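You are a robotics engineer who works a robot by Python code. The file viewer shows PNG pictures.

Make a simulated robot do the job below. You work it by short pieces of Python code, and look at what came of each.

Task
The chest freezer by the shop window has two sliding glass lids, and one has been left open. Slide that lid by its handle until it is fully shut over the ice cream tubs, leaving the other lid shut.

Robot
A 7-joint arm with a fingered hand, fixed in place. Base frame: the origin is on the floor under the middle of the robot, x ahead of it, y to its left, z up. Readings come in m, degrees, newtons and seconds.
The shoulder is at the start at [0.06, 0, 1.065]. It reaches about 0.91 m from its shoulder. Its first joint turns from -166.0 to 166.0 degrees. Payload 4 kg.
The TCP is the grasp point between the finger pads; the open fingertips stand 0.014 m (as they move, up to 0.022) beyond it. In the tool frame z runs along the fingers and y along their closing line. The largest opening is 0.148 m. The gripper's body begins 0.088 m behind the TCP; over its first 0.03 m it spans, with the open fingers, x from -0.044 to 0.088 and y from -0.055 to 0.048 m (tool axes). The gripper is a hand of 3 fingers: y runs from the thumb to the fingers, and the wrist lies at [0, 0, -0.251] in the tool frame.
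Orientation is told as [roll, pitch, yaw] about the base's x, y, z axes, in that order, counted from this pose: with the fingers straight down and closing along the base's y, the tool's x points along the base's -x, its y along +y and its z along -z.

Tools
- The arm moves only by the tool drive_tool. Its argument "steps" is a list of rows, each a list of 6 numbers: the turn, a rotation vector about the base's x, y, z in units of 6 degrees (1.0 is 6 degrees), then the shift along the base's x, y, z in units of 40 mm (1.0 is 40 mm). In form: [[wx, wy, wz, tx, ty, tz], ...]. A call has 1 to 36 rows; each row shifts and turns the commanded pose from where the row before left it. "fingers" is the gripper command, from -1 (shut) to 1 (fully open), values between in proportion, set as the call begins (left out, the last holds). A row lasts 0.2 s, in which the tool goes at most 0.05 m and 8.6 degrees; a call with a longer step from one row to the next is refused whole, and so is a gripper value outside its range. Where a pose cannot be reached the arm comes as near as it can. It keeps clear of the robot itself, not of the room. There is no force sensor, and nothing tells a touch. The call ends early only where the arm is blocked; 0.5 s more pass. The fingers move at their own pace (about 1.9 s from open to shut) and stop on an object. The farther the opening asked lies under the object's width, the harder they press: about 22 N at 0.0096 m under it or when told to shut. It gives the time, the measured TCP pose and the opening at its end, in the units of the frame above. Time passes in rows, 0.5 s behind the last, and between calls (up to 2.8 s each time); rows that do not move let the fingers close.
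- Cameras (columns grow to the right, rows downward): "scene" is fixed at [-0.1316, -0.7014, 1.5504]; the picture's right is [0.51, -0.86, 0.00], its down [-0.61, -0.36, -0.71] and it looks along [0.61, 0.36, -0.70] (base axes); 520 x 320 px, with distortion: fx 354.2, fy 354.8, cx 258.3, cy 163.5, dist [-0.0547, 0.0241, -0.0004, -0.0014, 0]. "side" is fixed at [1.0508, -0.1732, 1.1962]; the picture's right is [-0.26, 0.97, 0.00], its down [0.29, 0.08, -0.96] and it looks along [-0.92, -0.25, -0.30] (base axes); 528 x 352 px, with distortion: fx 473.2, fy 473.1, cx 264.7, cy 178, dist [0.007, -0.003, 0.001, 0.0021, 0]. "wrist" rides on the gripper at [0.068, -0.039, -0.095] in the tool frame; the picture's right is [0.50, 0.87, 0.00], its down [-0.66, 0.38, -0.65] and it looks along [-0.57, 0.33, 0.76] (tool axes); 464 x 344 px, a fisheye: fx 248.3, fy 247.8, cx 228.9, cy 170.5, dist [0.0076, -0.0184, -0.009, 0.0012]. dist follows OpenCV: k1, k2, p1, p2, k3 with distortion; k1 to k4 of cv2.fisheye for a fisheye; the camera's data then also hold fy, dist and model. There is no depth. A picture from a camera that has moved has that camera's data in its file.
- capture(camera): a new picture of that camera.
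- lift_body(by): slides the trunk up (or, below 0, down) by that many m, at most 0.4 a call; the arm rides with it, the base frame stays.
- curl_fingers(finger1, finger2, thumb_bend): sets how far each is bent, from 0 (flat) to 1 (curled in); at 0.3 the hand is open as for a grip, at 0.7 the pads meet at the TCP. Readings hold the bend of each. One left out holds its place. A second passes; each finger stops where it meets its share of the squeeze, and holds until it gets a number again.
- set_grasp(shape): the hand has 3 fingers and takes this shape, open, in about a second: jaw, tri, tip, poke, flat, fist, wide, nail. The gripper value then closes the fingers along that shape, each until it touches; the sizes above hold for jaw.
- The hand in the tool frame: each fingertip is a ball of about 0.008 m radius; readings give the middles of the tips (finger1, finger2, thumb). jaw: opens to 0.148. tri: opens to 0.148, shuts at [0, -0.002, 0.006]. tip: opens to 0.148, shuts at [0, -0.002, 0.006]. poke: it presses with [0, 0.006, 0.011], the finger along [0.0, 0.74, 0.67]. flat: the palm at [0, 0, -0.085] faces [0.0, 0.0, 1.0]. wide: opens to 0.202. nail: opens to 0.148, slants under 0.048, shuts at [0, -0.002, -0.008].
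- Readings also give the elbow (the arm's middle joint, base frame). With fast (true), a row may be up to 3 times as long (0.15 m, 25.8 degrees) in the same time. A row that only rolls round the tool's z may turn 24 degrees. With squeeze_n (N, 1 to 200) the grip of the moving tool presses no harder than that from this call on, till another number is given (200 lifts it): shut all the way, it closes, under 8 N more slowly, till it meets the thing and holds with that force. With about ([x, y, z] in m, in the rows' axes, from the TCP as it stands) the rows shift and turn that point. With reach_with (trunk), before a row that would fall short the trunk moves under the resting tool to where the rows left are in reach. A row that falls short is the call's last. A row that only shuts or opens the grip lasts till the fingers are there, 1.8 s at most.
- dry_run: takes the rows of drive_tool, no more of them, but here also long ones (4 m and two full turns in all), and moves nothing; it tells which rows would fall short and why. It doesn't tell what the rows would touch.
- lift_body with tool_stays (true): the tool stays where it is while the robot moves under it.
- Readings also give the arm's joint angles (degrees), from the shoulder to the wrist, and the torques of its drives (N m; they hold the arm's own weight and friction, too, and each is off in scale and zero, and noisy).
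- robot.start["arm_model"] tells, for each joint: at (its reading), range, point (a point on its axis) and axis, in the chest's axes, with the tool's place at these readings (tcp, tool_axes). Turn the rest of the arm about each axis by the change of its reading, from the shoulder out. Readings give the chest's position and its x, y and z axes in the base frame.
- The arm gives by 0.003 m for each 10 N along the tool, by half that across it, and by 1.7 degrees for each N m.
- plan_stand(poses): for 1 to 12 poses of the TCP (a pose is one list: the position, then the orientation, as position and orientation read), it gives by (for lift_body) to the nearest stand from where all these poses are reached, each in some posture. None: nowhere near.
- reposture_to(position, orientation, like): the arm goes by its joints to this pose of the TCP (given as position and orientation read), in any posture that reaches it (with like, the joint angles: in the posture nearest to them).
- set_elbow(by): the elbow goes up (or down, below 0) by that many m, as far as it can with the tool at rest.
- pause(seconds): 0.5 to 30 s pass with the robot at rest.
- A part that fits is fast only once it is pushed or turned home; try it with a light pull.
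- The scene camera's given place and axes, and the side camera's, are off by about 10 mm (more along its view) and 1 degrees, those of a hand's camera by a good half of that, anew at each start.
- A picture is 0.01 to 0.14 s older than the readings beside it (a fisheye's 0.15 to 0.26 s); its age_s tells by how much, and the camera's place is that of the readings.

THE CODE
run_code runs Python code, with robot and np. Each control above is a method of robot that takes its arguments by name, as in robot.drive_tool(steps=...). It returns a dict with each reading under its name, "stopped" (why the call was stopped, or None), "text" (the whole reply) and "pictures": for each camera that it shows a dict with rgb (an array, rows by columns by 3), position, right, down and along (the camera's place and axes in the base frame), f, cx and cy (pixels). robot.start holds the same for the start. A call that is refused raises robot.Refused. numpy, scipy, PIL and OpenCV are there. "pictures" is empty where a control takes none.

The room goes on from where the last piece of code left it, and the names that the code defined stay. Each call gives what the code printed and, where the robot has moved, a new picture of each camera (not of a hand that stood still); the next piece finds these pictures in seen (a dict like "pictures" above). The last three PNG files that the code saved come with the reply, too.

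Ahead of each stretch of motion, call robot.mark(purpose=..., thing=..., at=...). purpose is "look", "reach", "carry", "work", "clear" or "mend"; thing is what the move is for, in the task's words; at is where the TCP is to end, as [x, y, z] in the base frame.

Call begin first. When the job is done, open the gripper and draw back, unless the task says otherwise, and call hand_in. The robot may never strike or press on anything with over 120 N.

Request:
begin()

```text
The code runs in /workdir/runs/start0.
clock: 0.0
position: [0.1072, -0.3824, 1.1004]
orientation: [-0.1, 0.0, 0.0]
finger_gap: 0.148
shape: jaw
bend: [0.3, 0.3, 0.3]
fingertips: [[0.0715, 0.0395, 0.0065], [-0.0712, 0.0399, 0.006], [0.0002, -0.0821, 0.0059]]
joint angles: [-27.5, -30.7, -85.1, 100.4, -30.8, 83.5, -142.9]
joint torques: [0.1, 9.06, 5.7, -7.1, -0.02, 0.06, 0.01]
elbow: [-0.0727, -0.1101, 1.3553]
trunk travel left (down, up): [-0.5, 0.09]
chest position: [-0.0008, 0.0004, 1.064]
chest axes: [[1.0, -0.0002, 0.0001], [0.0002, 1.0, 0.0], [-0.0001, 0.0, 1.0]]
at 0 s; pictures: scene, wrist, side
```

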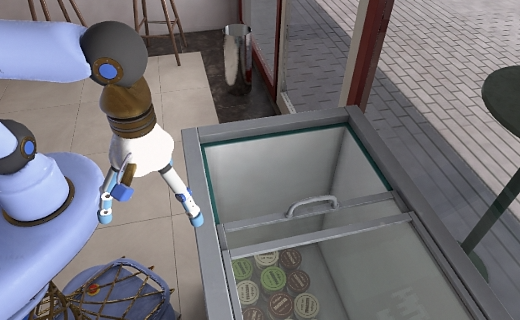

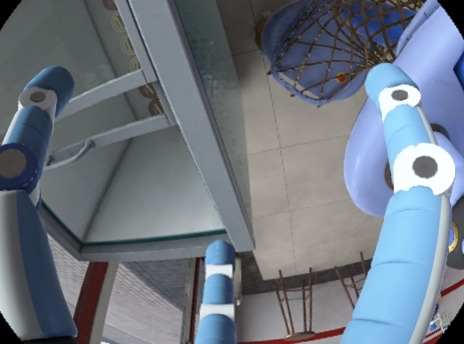

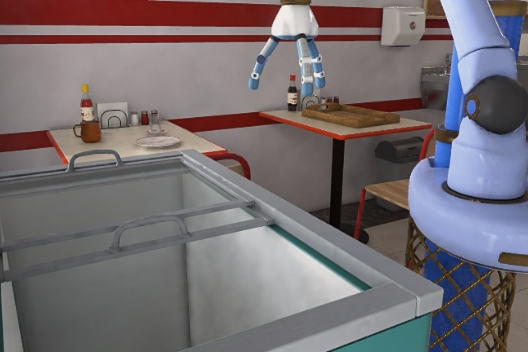

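```python
from PIL import Image
import cv2, os
print(os.getcwd())
print(robot.start.keys())
P=robot.start['pictures']
for k,v in P.items():
    print(k,{a:b for a,b in v.items() if a!='rgb'})
    im=Image.fromarray(v['rgb']); im.resize((im.width*3,im.height*3),Image.LANCZOS).save(f'{k}0.png')
print(robot.start['arm_model'])
print(robot.start['text'])
```

```text
/workdir/runs/start0
dict_keys(['stopped', 'text', 'clock', 'position', 'orientation', 'finger_gap', 'shape', 'bend', 'fingertips', 'joint angles', 'joint torques', 'elbow', 'trunk travel left (down, up)', 'chest position', 'chest axes', 'pictures', 'arm_model'])
scene {'position': array([-0.1316, -0.7014,  1.5504]), 'right': array([ 0.5096, -0.8604,  0.    ]), 'down': array([-0.6061, -0.359 , -0.7098]), 'along': array([ 0.6107,  0.3617, -0.7045]), 'f': 354.2, 'cx': 258.3, 'cy': 163.5, 'fy': 354.8, 'dist': array([-0.0547,  0.0241, -0.0004, -0.0014,  0.    ]), 'model': 'radial', 'age_s': 0.022}
wrist {'position': array([ 0.04  , -0.4213,  1.1939]), 'right': array([-0.4993,  0.8664, -0.0025]), 'down': array([0.6554, 0.3796, 0.653 ]), 'along': array([ 0.5666,  0.3244, -0.7574]), 'f': 248.3, 'cx': 228.9, 'cy': 170.5, 'fy': 247.8, 'dist': array([ 0.0076, -0.0184, -0.009 ,  0.0012]), 'model': 'fisheye', 'age_s': 0.241}
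side {'position': array([ 1.0508, -0.1732,  1.1962]), 'right': array([-0.2614,  0.9652,  0.    ]), 'down': array([ 0.2857,  0.0774, -0.9552]), 'along': array([-0.922 , -0.2497, -0.296 ]), 'f': 473.2, 'cx': 264.7, 'cy': 178.0, 'fy': 473.1, 'dist': array([ 0.007 , -0.003 ,  0.001 ,  0.0021,  0.    ]), 'model': 'radial', 'age_s': 0.025}
{'at': [-27.5, -30.67, -85.05, 100.39, -30.8, 83.48, -142.92], 'range': [[-164.0, 164.0], [-84.0, 118.0], [-147.0, 147.0], [2.0, 147.0], [-164.0, 164.0], [-115.0, 115.0], [-172.0, 172.0]], 'point': [[0.0601, 0.0, -0.1617], [0.0601, 0.0, 0.0002], [0.0144, -0.0238, 0.087], [-0.073, -0.1103, 0.2913], [-0.0238, -0.2064, 0.3109], [0.1079, -0.3808, 0.2863], [0.1079, -0.3809, 0.2163]], 'axis': [[-0.0001, 0.0, -1.0], [-0.4618, 0.887, 0.0], [-0.4524, -0.2355, 0.8602], [0.7203, 0.4722, 0.5081], [0.5989, -0.793, -0.1119], [0.7979, 0.6027, -0.0009], [0.0003, -0.0019, -1.0]], 'slides': [False, False, False, False, False, False, False], 'tcp': [0.108, -0.3812, 0.0356], 'tool_axes': [[-1.0, 0.0002, -0.0003], [0.0002, 1.0, -0.0019], [0.0003, -0.0019, -1.0]]}
clock: 0.0
position: [0.1072, -0.3824, 1.1004]
orientation: [-0.1, 0.0, 0.0]
finger_gap: 0.148
shape: jaw
bend: [0.3, 0.3, 0.3]
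fingertips: [[0.0715, 0.0395, 0.0065], [-0.0712, 0.0399, 0.006], [0.0002, -0.0821, 0.0059]]
joint angles: [-27.5, -30.7, -85.1, 100.4, -30.8, 83.5, -142.9]
joint torques: [0.1, 9.06, 5.7, -7.1, -0.02, 0.06, 0.01]
elbow: [-0.0727, -0.1101, 1.3553]
trunk travel left (down, up): [-0.5, 0.09]
chest position: [-0.0008, 0.0004, 1.064]
chest axes: [[1.0, -0.0002, 0.0001], [0.0002, 1.0, 0.0], [-0.0001, 0.0, 1.0]]
at 0 s; pictures: scene0.png, wrist0.png, side0.png
```

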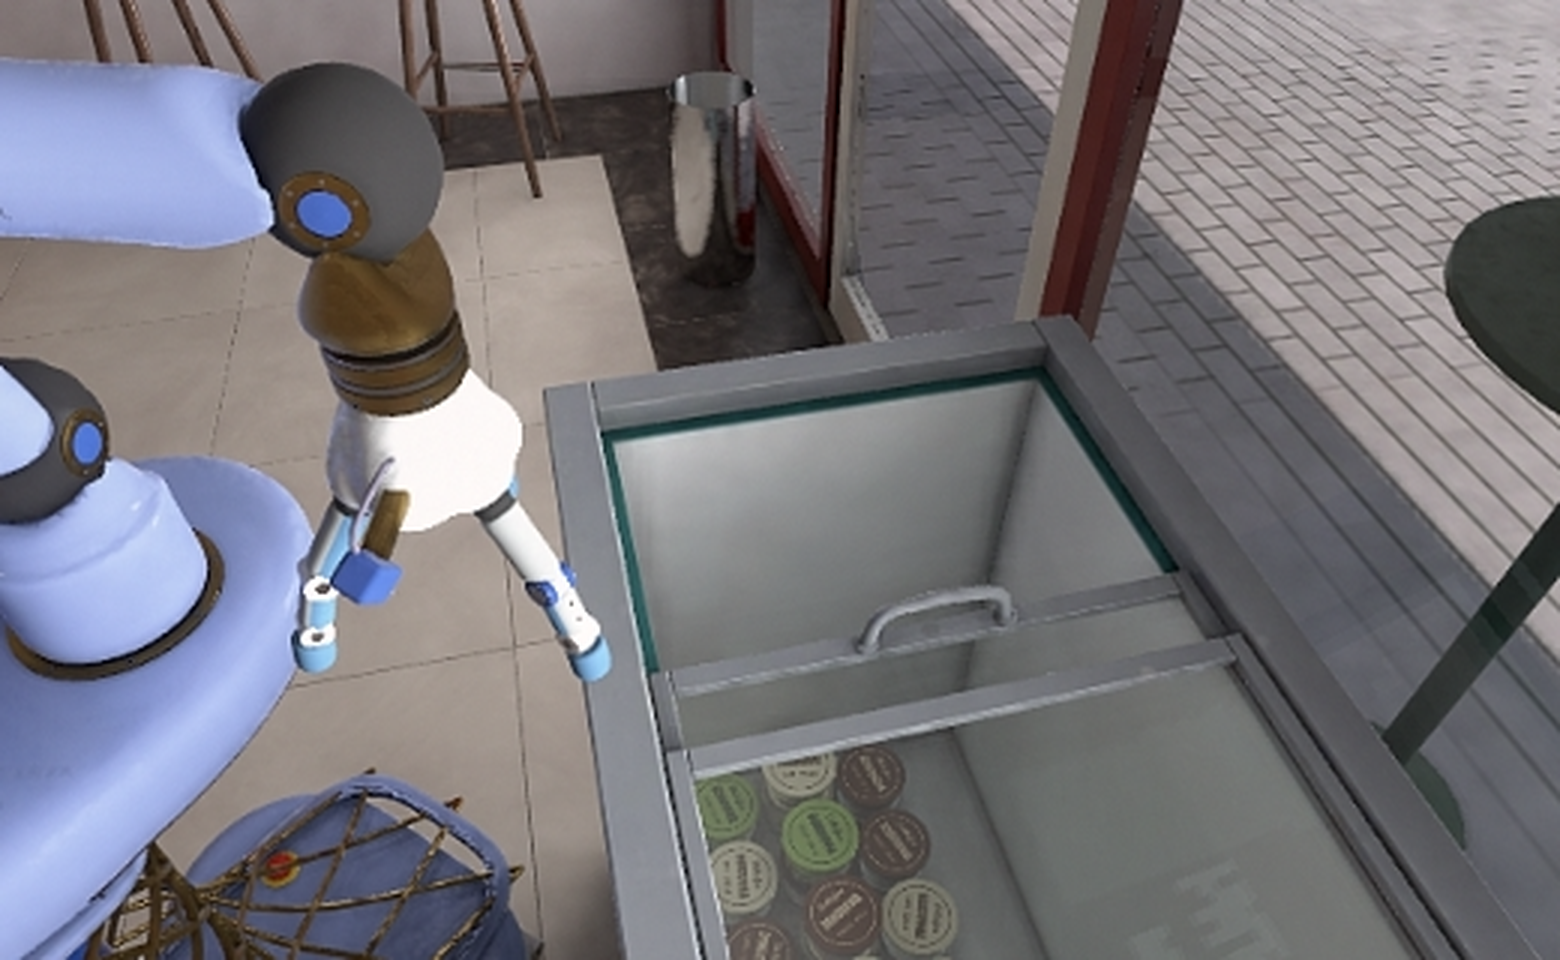

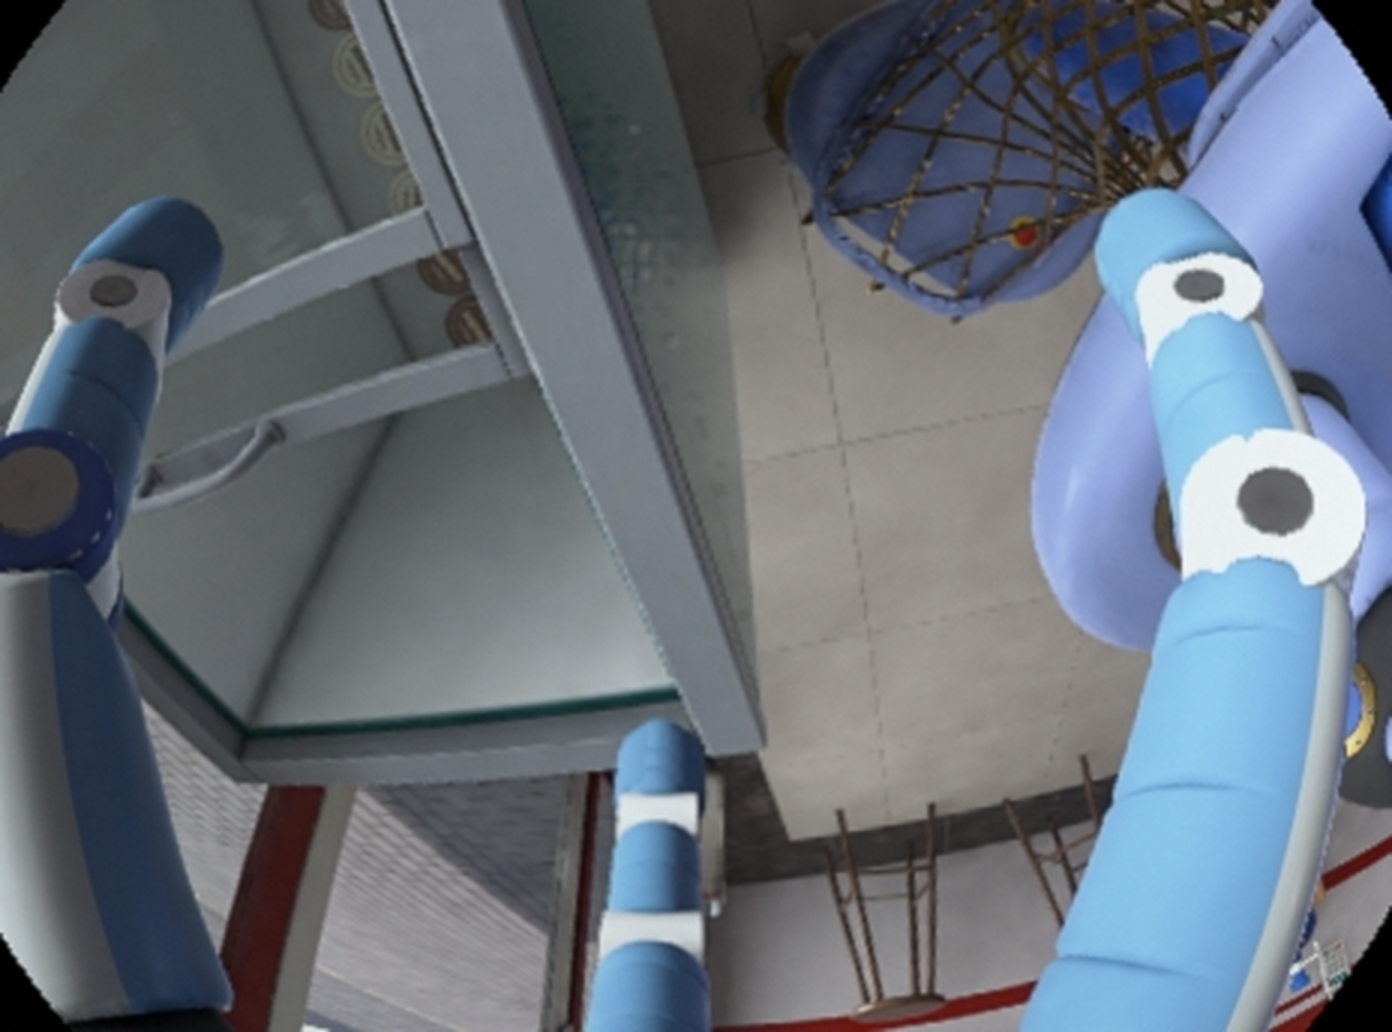

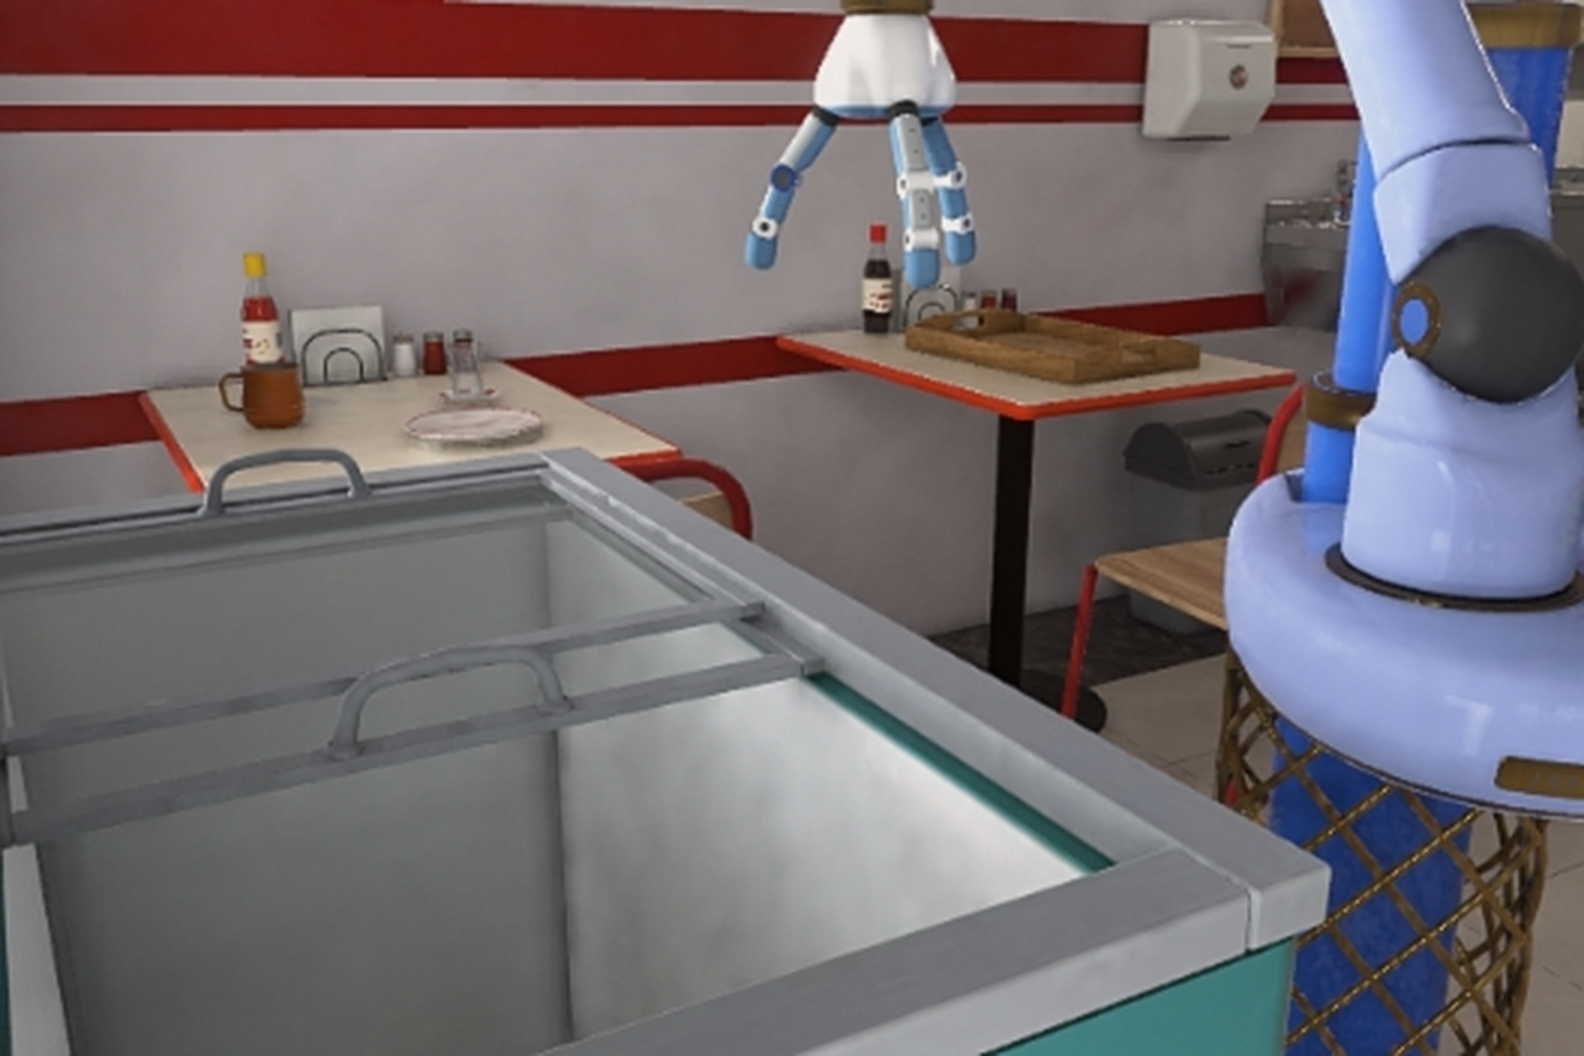

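```python
def crop(p,box,s,name,grid=10):
    im=Image.fromarray(p['rgb']).crop(box); im=im.resize((im.width*s,im.height*s),Image.BICUBIC)
    a=np.array(im).copy()
    for x in range((box[0]//grid+1)*grid,box[2],grid):
        X=int((x-box[0]+0.5)*s); cv2.line(a,(X,0),(X,8),(255,255,0),1); cv2.putText(a,str(x),(X-12,20),0,0.4,(255,255,0),1)
    for y in range((box[1]//grid+1)*grid,box[3],grid):
        Y=int((y-box[1]+0.5)*s); cv2.line(a,(0,Y),(8,Y),(255,255,0),1); cv2.putText(a,str(y),(10,Y+4),0,0.4,(255,255,0),1)
    Image.fromarray(a).save(name)
def ray(p,u,v):
    K=np.array([[p['f'],0,p['cx']],[0,p['fy'],p['cy']],[0,0,1.]])
    pt=np.array([[[u,v]]],float)
    if p['model']=='fisheye': x,y=cv2.fisheye.undistortPoints(pt,K,np.array(p['dist'],float))[0,0]
    else: x,y=cv2.undistortPoints(pt,K,np.array(p['dist'],float))[0,0]
    d=x*np.array(p['right'])+y*np.array(p['down'])+np.array(p['along'])
    return np.array(p['position']),d/np.linalg.norm(d)
def proj(p,X):
    X=np.atleast_2d(X)-p['position']
    c=np.stack([X@p['right'],X@p['down'],X@p['along']],1)
    K=np.array([[p['f'],0,p['cx']],[0,p['fy'],p['cy']],[0,0,1.]])
    if p['model']=='fisheye': return cv2.fisheye.projectPoints(c[:,None],np.zeros(3),np.zeros(3),K,np.array(p['dist'],float))[0][:,0]
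    return cv2.projectPoints(c,np.zeros(3),np.zeros(3),K,np.array(p['dist'],float))[0][:,0]
def tri(obs):
    A=np.zeros((3,3));b=np.zeros(3);R=[ray(*o) for o in obs]
    for o,d in R:
        M=np.eye(3)-np.outer(d,d);A+=M;b+=M@o
    X=np.linalg.solve(A,b)
    return X,[np.linalg.norm(np.cross(X-o,d)) for o,d in R]
def onz(p,u,v,z):
    o,d=ray(p,u,v);return o+d*(z-o[2])/d[2]
crop(P['scene'],(200,170,420,280),7,'a.png')
crop(P['side'],(90,185,290,275),7,'b.png')
crop(P['wrist'],(30,50,200,190),8,'c.png')
```

```text
at 0 s; pictures: a.png, b.png, c.png
```

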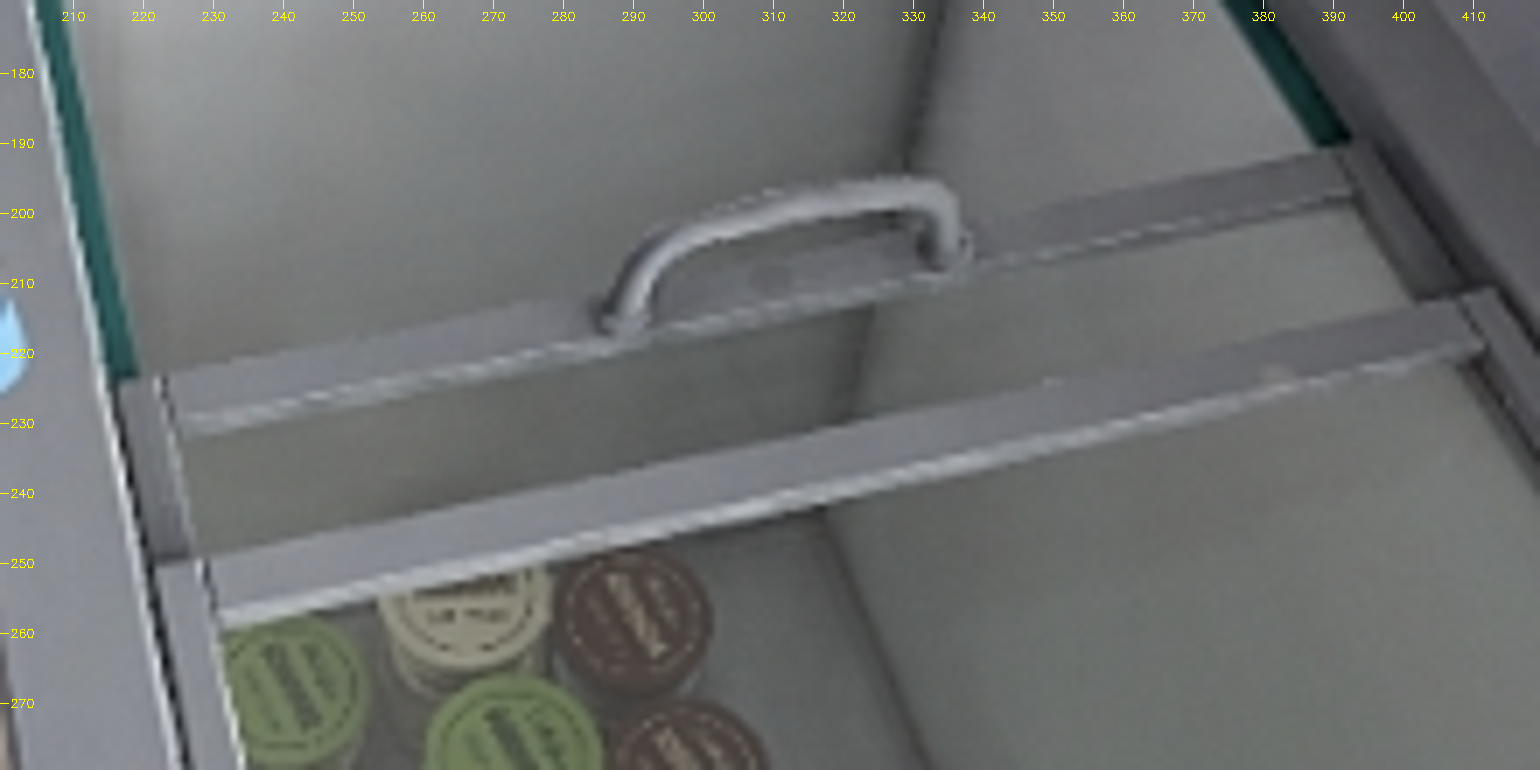

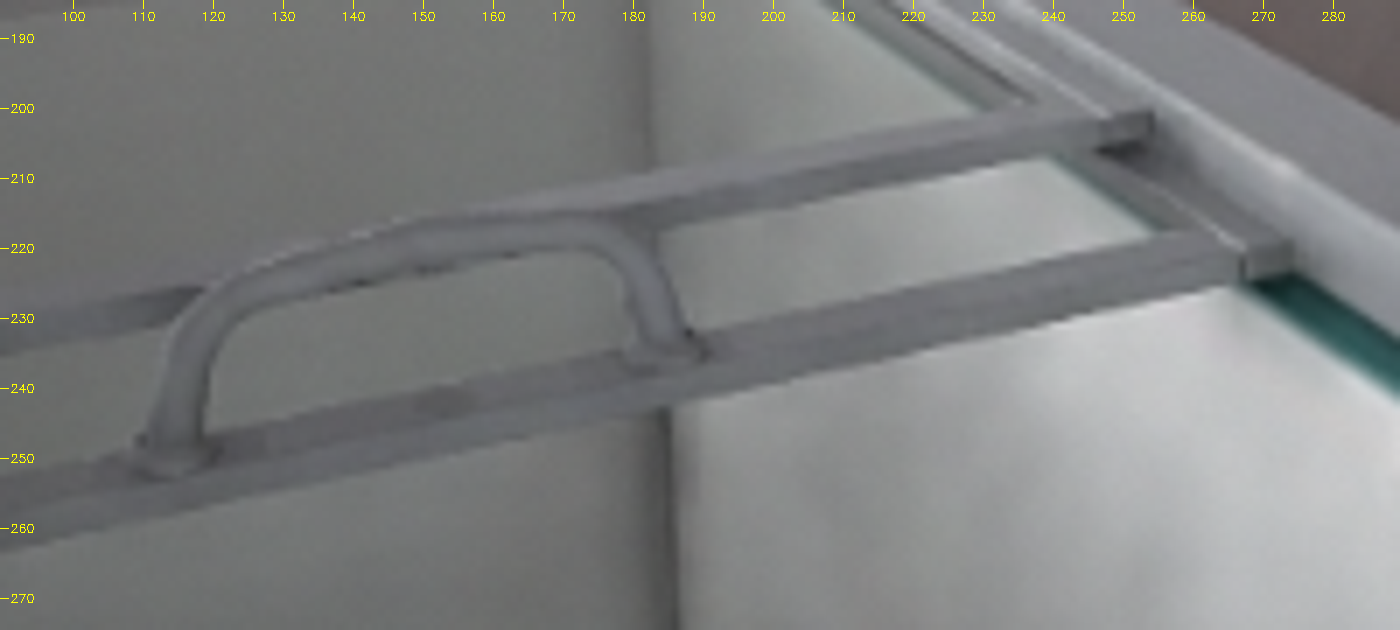

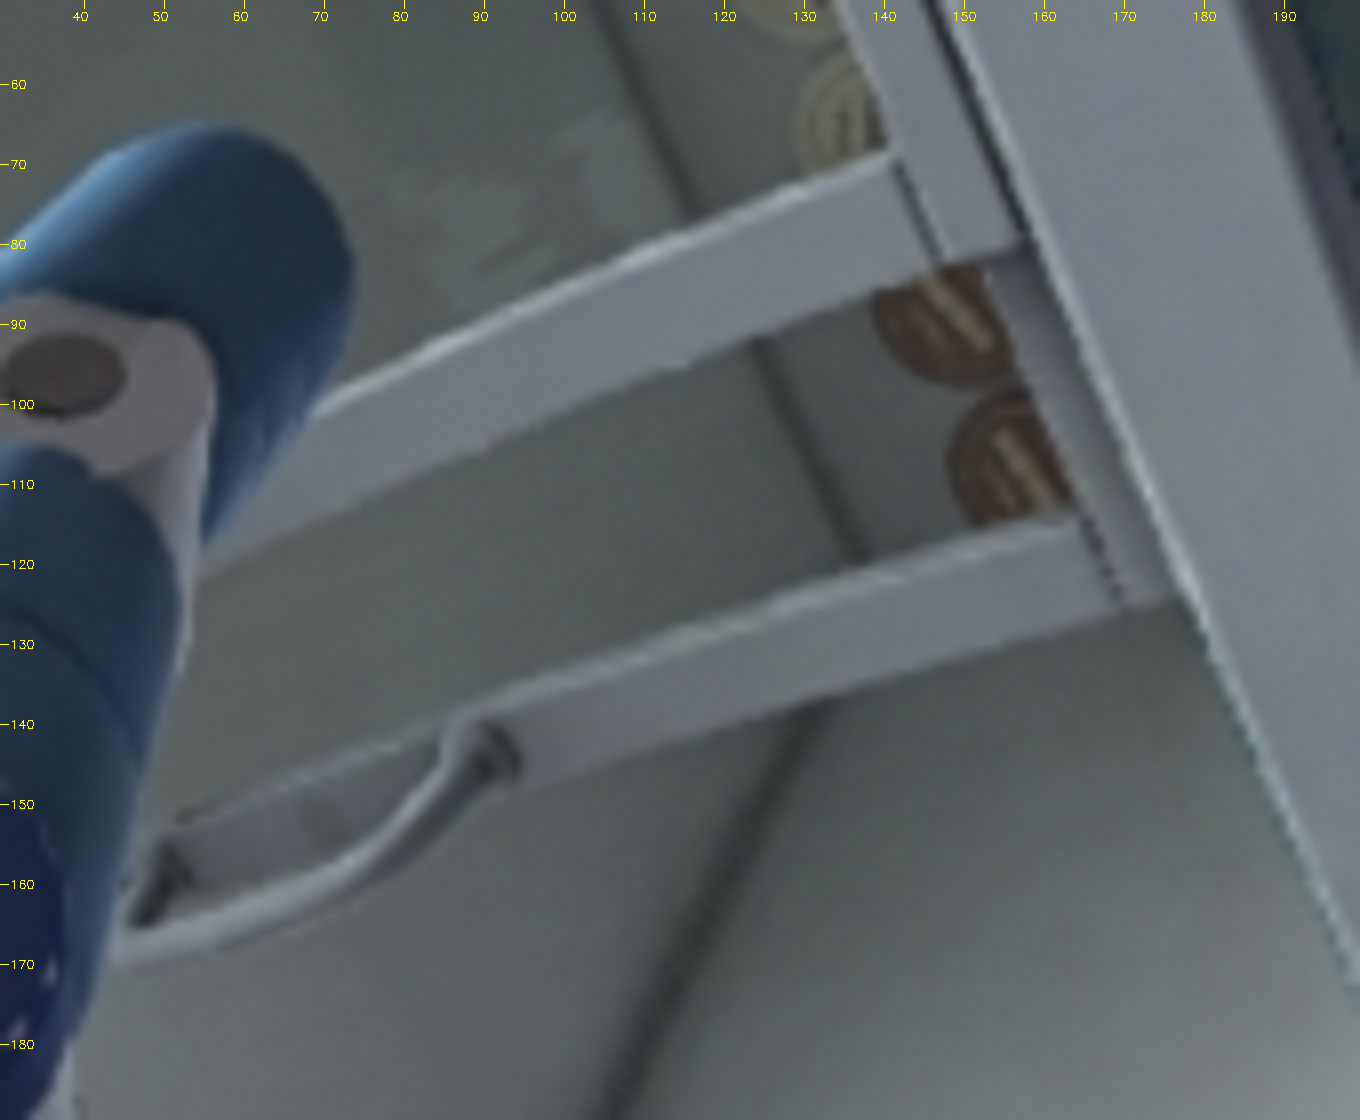

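```python
np.set_printoptions(precision=4,suppress=True)
S,D,W=P['scene'],P['side'],P['wrist']
pts={
'footN':[(S,288.7,215.3),(D,184.7,234.3),(W,90.8,144.0)],
'footF':[(S,334.5,205),(D,114.5,249.3),(W,49.5,159)],
'spot':[(S,309.5,209),(D,153,242),(W,69.7,152)],
'lidN':[(S,222.3,223.3),(D,267,221),(W,170,125.5)],
'upN':[(S,228.3,249.8),(D,247,201.8),(W,147,82.5)],
'corner':[(S,545/3-.33,389/3-.33),(D,1328/3-.33,866/3-.33),(W,765/3-.33,745/3-.33)],
'seam':[(S,591/3-.33,382/3-.33),(D,1250/3-.33,886/3-.33)],
}
for k,o in pts.items():
    print(k,*tri(o))
    if len(o)==3:
        print('   SD',*tri(o[:2]),' DW',*tri(o[1:]))
# check camera offsets with fingertips
from scipy.spatial.transform import Rotation as Rot
R0=np.diag([-1.,1,-1])
def toolR(r): return Rot.from_euler('xyz',r['orientation'],degrees=True).as_matrix()@R0
def tips(r): return np.array(r['position'])+np.array(r['fingertips'])@toolR(r).T
T=tips(robot.start);print(T)
for p in (S,D,W): print(proj(p,T)*3+1)
crop(S,(170,90,390,200),7,'a.png')
crop(D,(330,240,470,330),9,'b.png')
crop(W,(60,215,270,275),7,'c.png')
```

```text
footN [ 0.3511 -0.5109  0.8632] [np.float64(0.009508966143220733), np.float64(0.007097044226542041), np.float64(0.013664015683458751)]
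   SD [ 0.3542 -0.503   0.8585] [np.float64(0.003214276578431703), np.float64(0.003214276578431669)]  DW [ 0.3531 -0.5162  0.8609] [np.float64(0.00953005365468366), np.float64(0.009530053654683804)]
footF [ 0.435  -0.596   0.8649] [np.float64(0.010972562865481063), np.float64(0.008610774991914791), np.float64(0.015598364214937249)]
   SD [ 0.4406 -0.5869  0.859 ] [np.float64(0.003353632365973771), np.float64(0.00335363236597376)]  DW [ 0.4361 -0.6033  0.8624] [np.float64(0.010862713815589134), np.float64(0.01086271381558899)]
spot [ 0.3924 -0.5491  0.8641] [np.float64(0.012136546751950288), np.float64(0.008238027518608979), np.float64(0.015834986045857723)]
   SD [ 0.398  -0.5394  0.8588] [np.float64(0.004449761148201208), np.float64(0.004449761148201298)]  DW [ 0.3937 -0.5566  0.861 ] [np.float64(0.010551138061084205), np.float64(0.010551138061084207)]
lidN [ 0.2518 -0.3894  0.8602] [np.float64(0.012646564100291786), np.float64(0.006424219089408139), np.float64(0.0163497568388141)]
   SD [ 0.253  -0.3799  0.8577] [np.float64(0.00492520495890695), np.float64(0.004925204958906993)]  DW [ 0.2544 -0.3952  0.8565] [np.float64(0.01046009355430768), np.float64(0.010460093554307626)]
upN [ 0.1929 -0.4468  0.8741] [np.float64(0.012324630967721597), np.float64(0.007752277910326328), np.float64(0.016453540858935817)]
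   SD [ 0.1949 -0.437   0.8698] [np.float64(0.004799889226071579), np.float64(0.004799889226071558)]  DW [ 0.1949 -0.4531  0.8698] [np.float64(0.010928011515506137), np.float64(0.010928011515506339)]
corner [ 0.4616 -0.0944  0.8765] [np.float64(0.010153868443982469), np.float64(0.0010169681351120273), np.float64(0.010759078622768687)]
   SD [ 0.458  -0.0895  0.8772] [np.float64(0.00447709678403513), np.float64(0.004477096784035117)]  DW [ 0.4664 -0.0983  0.8753] [np.float64(0.00535563488492717), np.float64(0.005355634884927073)]
seam [ 0.4886 -0.1234  0.8792] [np.float64(0.004018857764142674), np.float64(0.004018857764142472)]
[[ 0.0357 -0.3429  1.0938]
 [ 0.1784 -0.3425  1.0943]
 [ 0.107  -0.4645  1.0946]]
[[350.8172 670.5857]
 [526.1682 503.0601]
 [618.0559 671.8225]]
[[938.2259 245.9748]
 [899.8816 267.8353]
 [744.9546 250.4177]]
[[1132.6052  269.9699]
 [ 685.319   736.0339]
 [ 241.4146  277.2961]]
at 0 s; pictures: a.png, b.png, c.png
```

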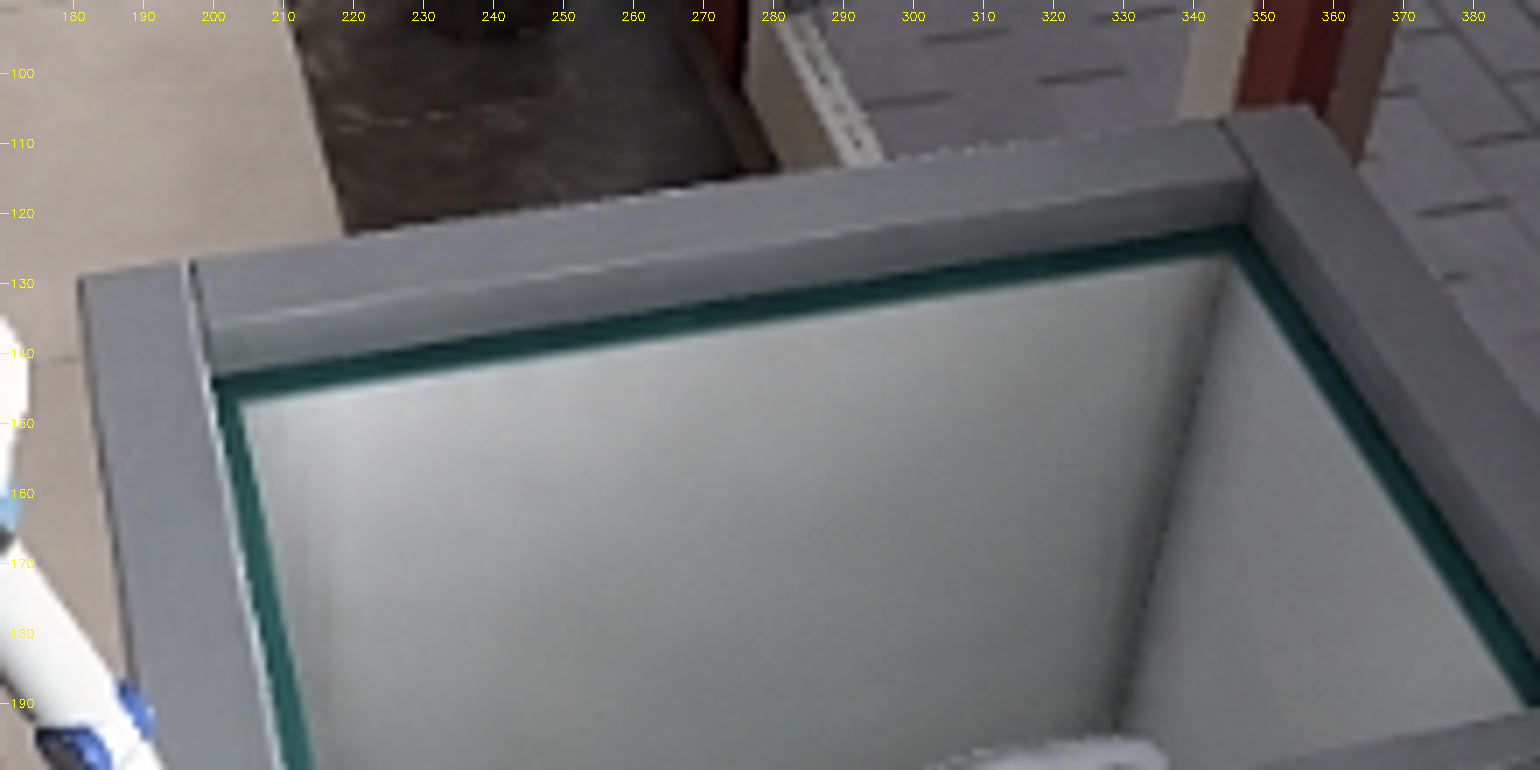

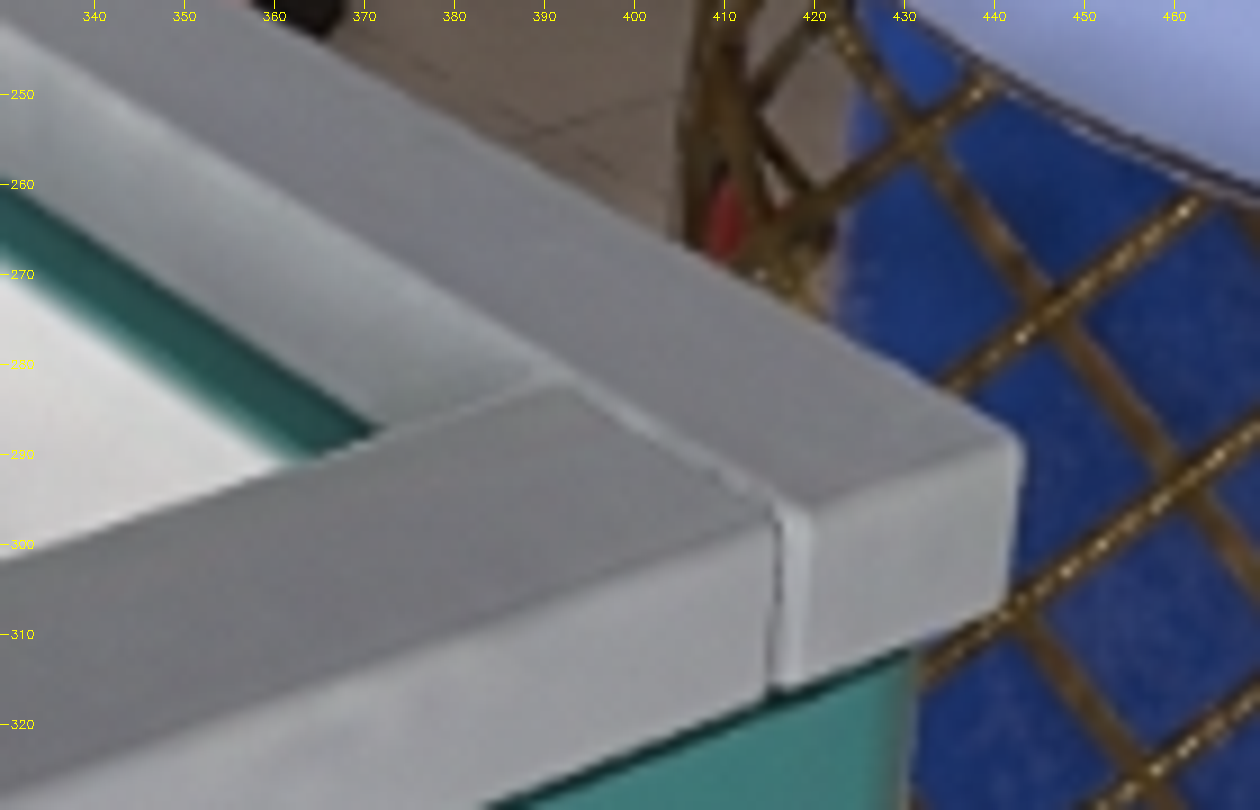

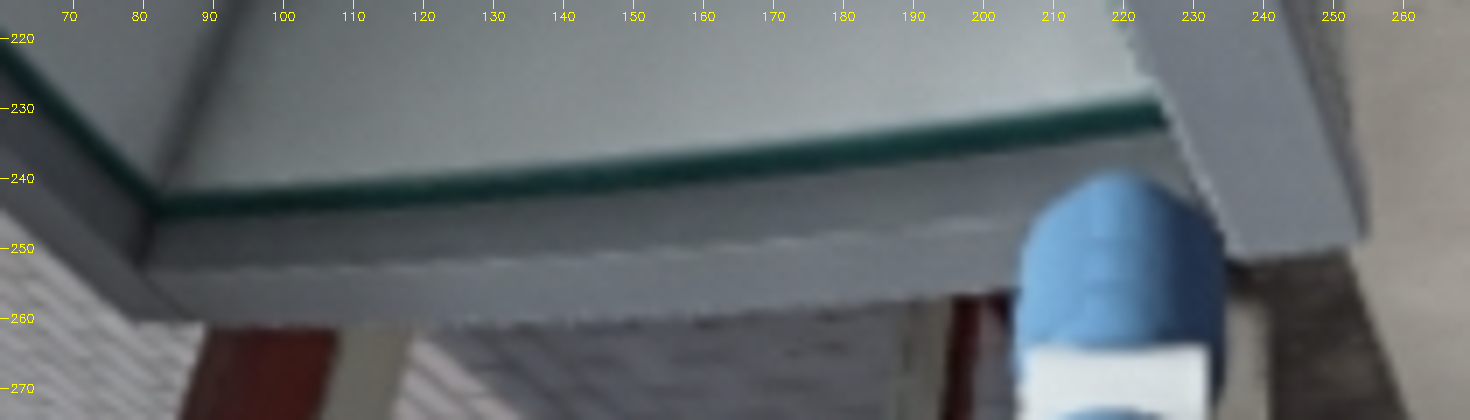

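```python
crop(S,(80,170,220,240),10,'a.png')
crop(D,(235,40,340,105),12,'b.png')
crop(D,(0,130,220,290),7,'c.png')
```

```text
at 0 s; pictures: a.png, b.png, c.png
```

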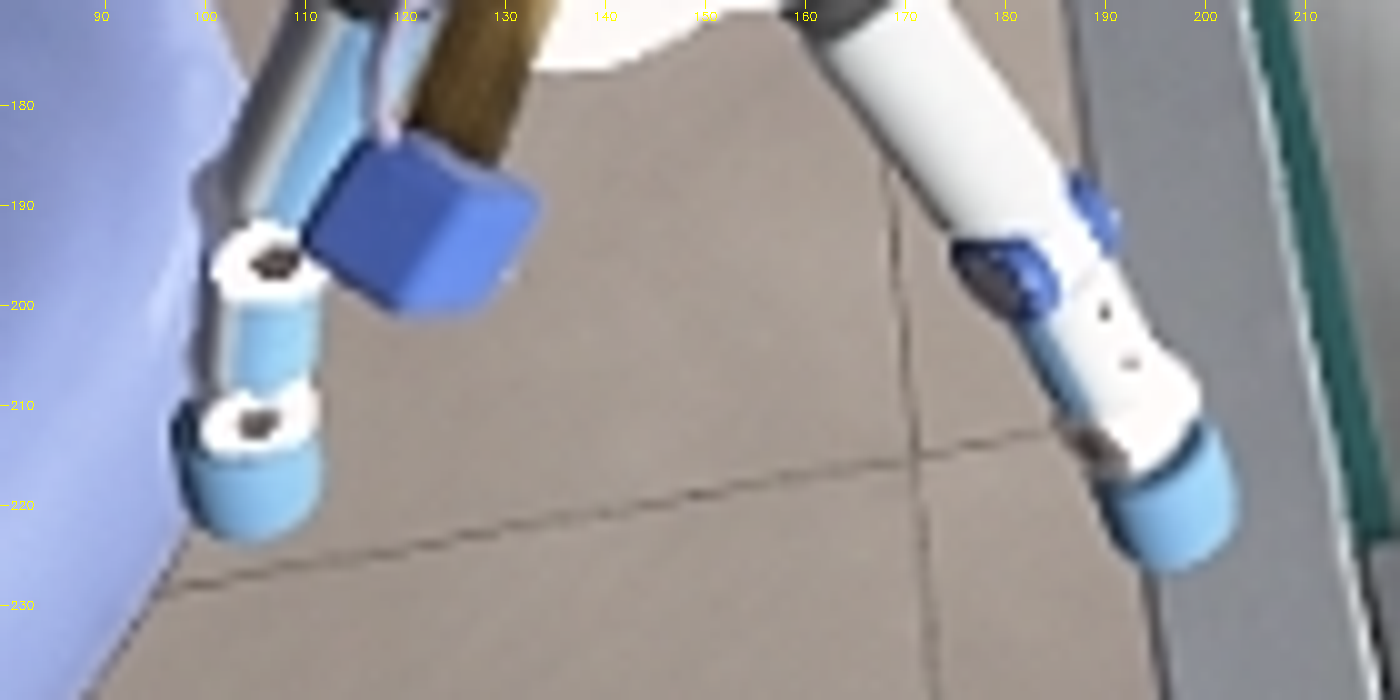

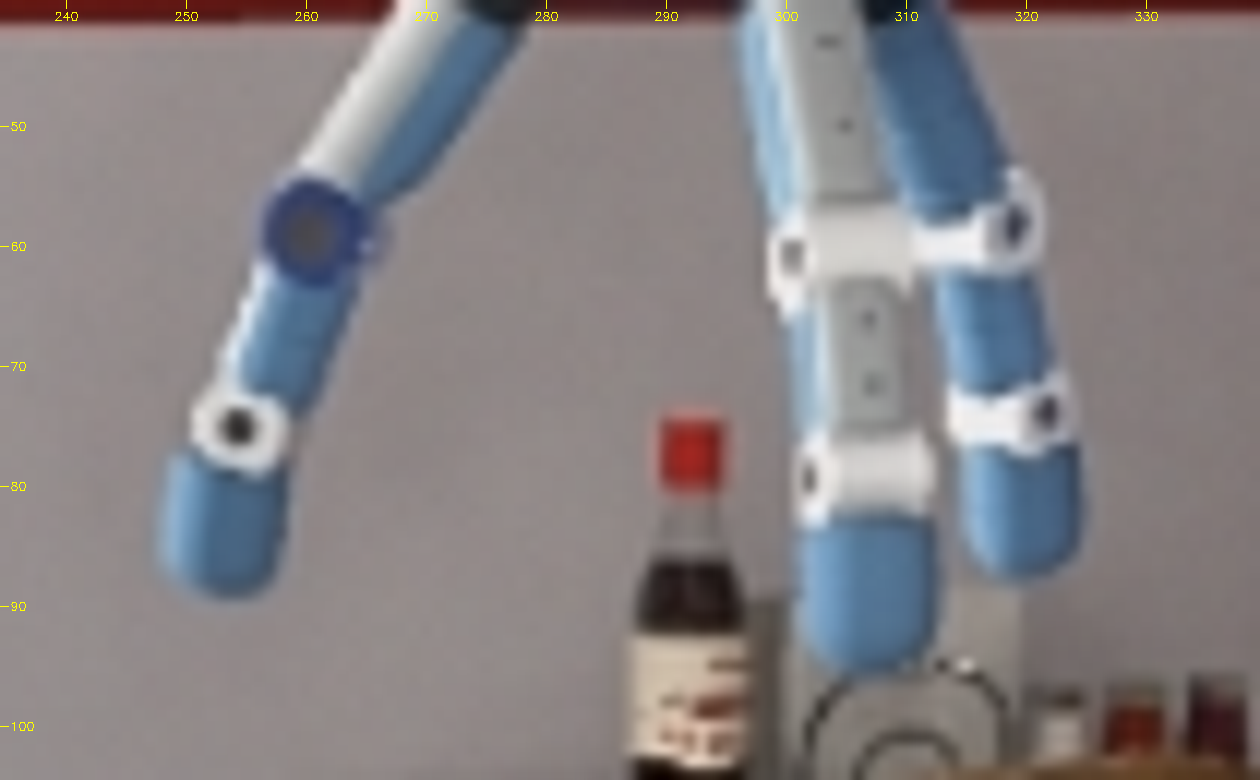

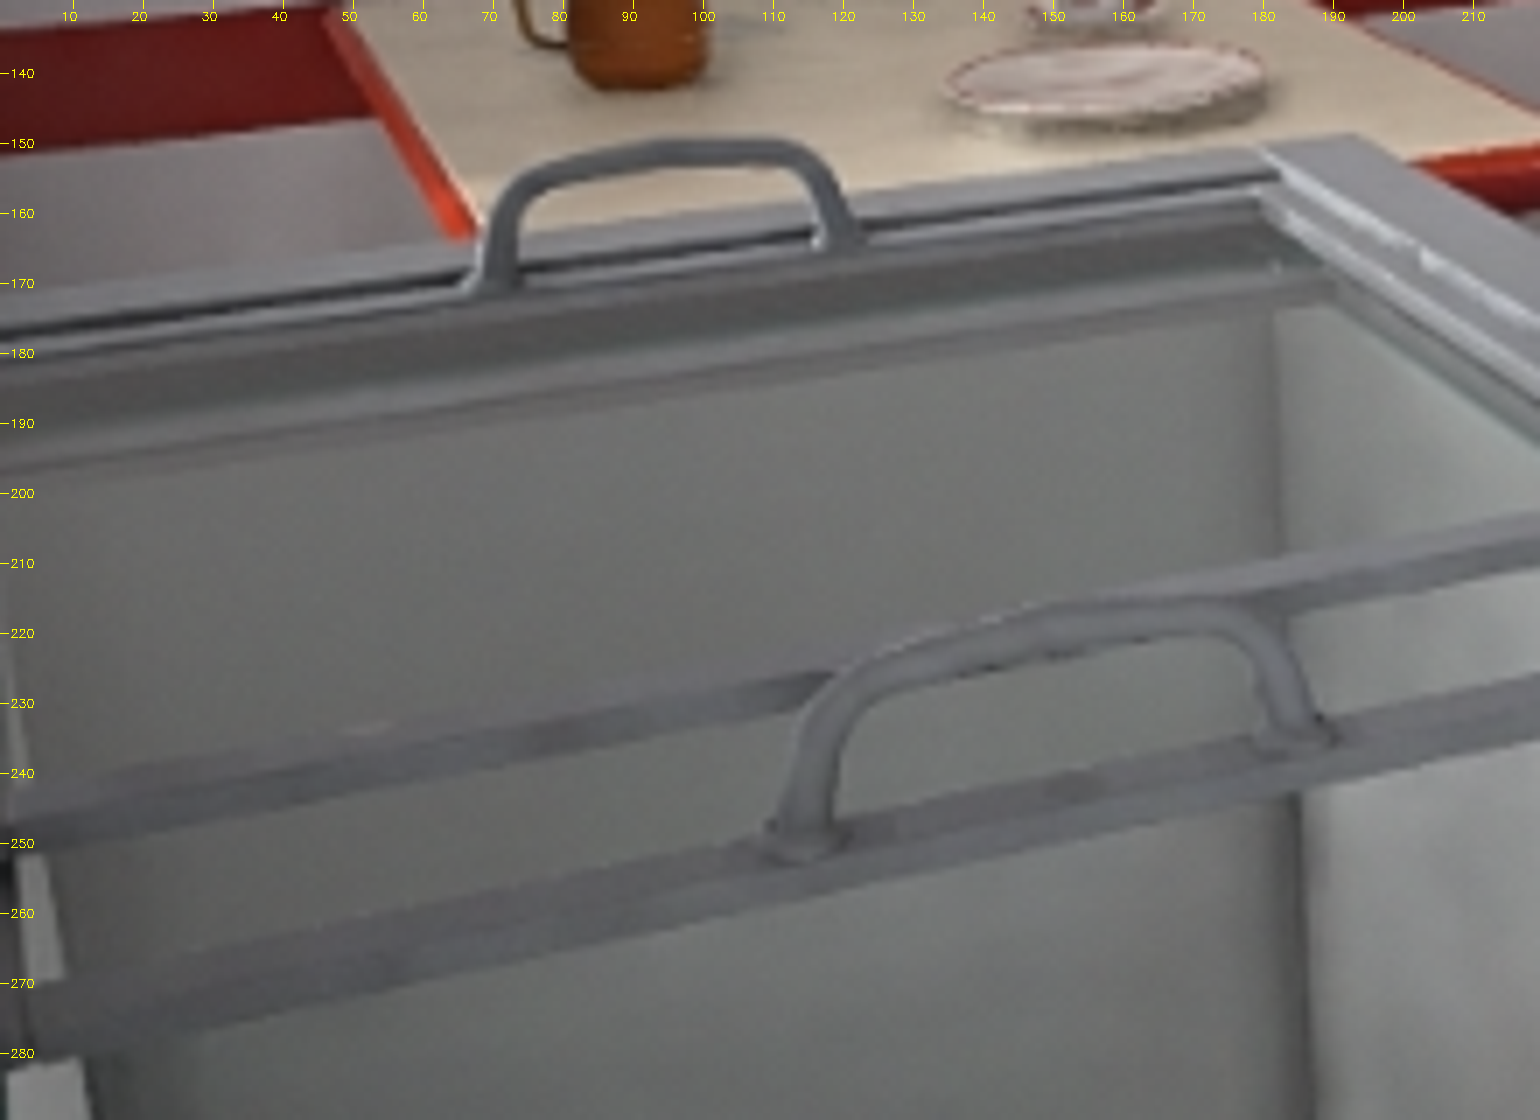

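```python
from scipy.optimize import least_squares
def adj(p,c,Rt=None):
    q=dict(p)
    A=np.stack([p['right'],p['down'],p['along']],1)
    q['position']=np.array(p['position'])+A@c[:3]
    A2=A@Rot.from_rotvec(c[3:]).as_matrix()
    q['right'],q['down'],q['along']=A2.T
    return q
names=['cx','cy','psi','zl','hw','ul','vs','uu','zu','zr','ui','uo','vi','vo','zt','ub','uh2']
g0=np.array([0.395,-0.55,np.radians(45),0.86,0.06,0.012,0.21,-0.07,0.872,0.878,0.32,0.365,0.23,0.275,0.85,-0.6,-0.55])
def F(g,u,v,z):
    c,s=np.cos(g['psi']),np.sin(g['psi'])
    return np.array([g['cx']+c*u-s*v,g['cy']+s*u+c*v,z])
def model(g):
    return dict(footN=F(g,0,g['hw'],g['zl']+.002),footF=F(g,0,-g['hw'],g['zl']+.002),
     lidN=F(g,g['ul'],g['vs'],g['zl']),lidF=F(g,g['ul'],-g['vs'],g['zl']),
     upN=F(g,g['uu'],g['vs'],g['zu']),upF=F(g,g['uu'],-g['vs'],g['zu']),
     oN=F(g,g['uo'],g['vo'],g['zr']),oF=F(g,g['uo'],-g['vo'],g['zr']),
     sN=F(g,g['uo'],g['vi'],g['zr']),sF=F(g,g['uo'],-g['vi'],g['zr']),
     iN=F(g,g['ui'],g['vi'],g['zr']),iF=F(g,g['ui'],-g['vi'],g['zr']),
     bF=F(g,g['ui'],-g['vi'],g['zt']),backN=F(g,g['ub'],g['vo'],g['zr']),
     f2N=F(g,g['uh2'],g['hw'],g['zu']+.002),f2F=F(g,g['uh2'],-g['hw'],g['zu']+.002))
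OBS=[('scene',S,dict(footN=(288.7,215.3),footF=(334.5,205),lidN=(222.3,223.3),lidF=(390.5,191),upN=(228.3,249.8),upF=(407.3,212),oN=(181,129),oF=(356.5,104.5),sN=(196.8,127),sF=(344,106.5),iN=(199,137),iF=(348.7,115.3),bF=(347.5,121.7))),
('side',D,dict(footN=(184.7,234.3),footF=(114.5,249.3),lidN=(267,221),upN=(247,201.8),oN=(442.5,288.7),sN=(416.5,296),iN=(391,281),backN=(193.5,149),f2N=(119.5,163.7),f2F=(70.5,170))),
('wrist',W,dict(footN=(90.8,144),footF=(49.5,159),lidN=(170,125.5),upN=(147,82.5),oN=(254.5,248.5),oF=(78.5,260.3),sF=(87,260.5),iF=(81,253),bF=(81.5,245.5)))]
KN=[('scene',S,T[0],(104.7,218),1.),('scene',S,T[2],(197,221),1.),
('side',D,T[0],(319.7,83.5),1.),('side',D,T[1],(307,91),1.),('side',D,T[2],(253,85),1.),
('wrist',W,T[0],(384,80),5.),('wrist',W,T[1],(219.5,252),4.),('wrist',W,T[2],(55,83),5.)]
ci={'scene':0,'side':1,'wrist':2}
def unpack(x): return dict(zip(names,x[:len(names)])),x[len(names):].reshape(3,6)
def res(x):
    g,C=unpack(x);M=model(g);r=[]
    for n,p,o in OBS:
        q=adj(p,C[ci[n]])
        r+=list(((proj(q,np.array([M[k] for k in o]))-np.array(list(o.values())))/0.7).ravel())
    for n,p,X,uv,s in KN:
        r+=list((proj(adj(p,C[ci[n]]),X)[0]-uv)/s)
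    for i,k in enumerate([1,1,.6]):
        r+=list(C[i,:3]/(np.array([.008,.008,.014])*k))+list(C[i,3:]/np.radians(.8*k))
    return np.array(r)
sol=least_squares(res,np.r_[g0,np.zeros(18)],loss='soft_l1',f_scale=2,x_scale=0.01)
g,C=unpack(sol.x)
sd=np.sqrt(np.diag(np.linalg.inv(sol.jac.T@sol.jac)))
for k,s in zip(names,sd): print(k,round(g[k],4),round(s,4))
print(np.degrees(g['psi']));print(C[:,:3],np.degrees(C[:,3:]));print(np.round(res(sol.x),1))
```

```text
cx 0.3946 0.0038
cy -0.5557 0.0025
psi 0.7807 0.0055
zl 0.8637 0.0027
hw 0.0589 0.0008
ul 0.0107 0.0013
vs 0.2139 0.0022
uu -0.0683 0.0014
zu 0.8769 0.0027
zr 0.8806 0.0026
ui 0.3094 0.0033
uo 0.3537 0.0036
vi 0.232 0.0024
vo 0.2776 0.0028
zt 0.8538 0.0035
ub -0.5276 0.0104
uh2 -0.475 0.0111
44.73103892919021
[[ 0.0088  0.005   0.0127]
 [-0.0058 -0.0008  0.0202]
 [ 0.0055 -0.0002  0.0131]] [[-0.0897  0.2652 -0.7814]
 [ 0.4057 -0.3376 -0.1281]
 [-0.1216  0.0448 -0.1771]]
[-0.2 -1.4  0.6  0.3  0.8  0.4 -1.1  0.4  0.7 -0.2  0.2  0.6 -0.   0.3
  0.1  0.4 -0.2 -0.  -0.8  0.1 -0.7 -0.5  0.7 -0.6  0.1  0.1  0.3  0.3
 -0.3 -0.2  0.2 -0.   0.5 -0.3 -0.2 -1.4  0.   1.2 -0.1  0.3 -0.1  0.2
  0.3  0.  -0.3 -0.1 -1.7  0.3  0.5 -0.4  0.4 -0.1  0.5 -0.  -0.2 -0.2
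  0.1  0.2  1.5  0.1 -2.6 -0.1  0.6  0.2  0.4  0.8 -0.7 -0.6 -0.5  0.1
 -0.4 -0.2  0.5  0.  -0.2 -0.   0.1 -0.5  0.2  0.5  1.1  0.6  0.9 -0.1
  0.3 -1.  -0.7 -0.1  1.4  0.5 -0.4 -0.2  1.1 -0.   1.6 -0.3  0.1 -0.4]
at 0 s; pictures: none, as the robot has not moved
```

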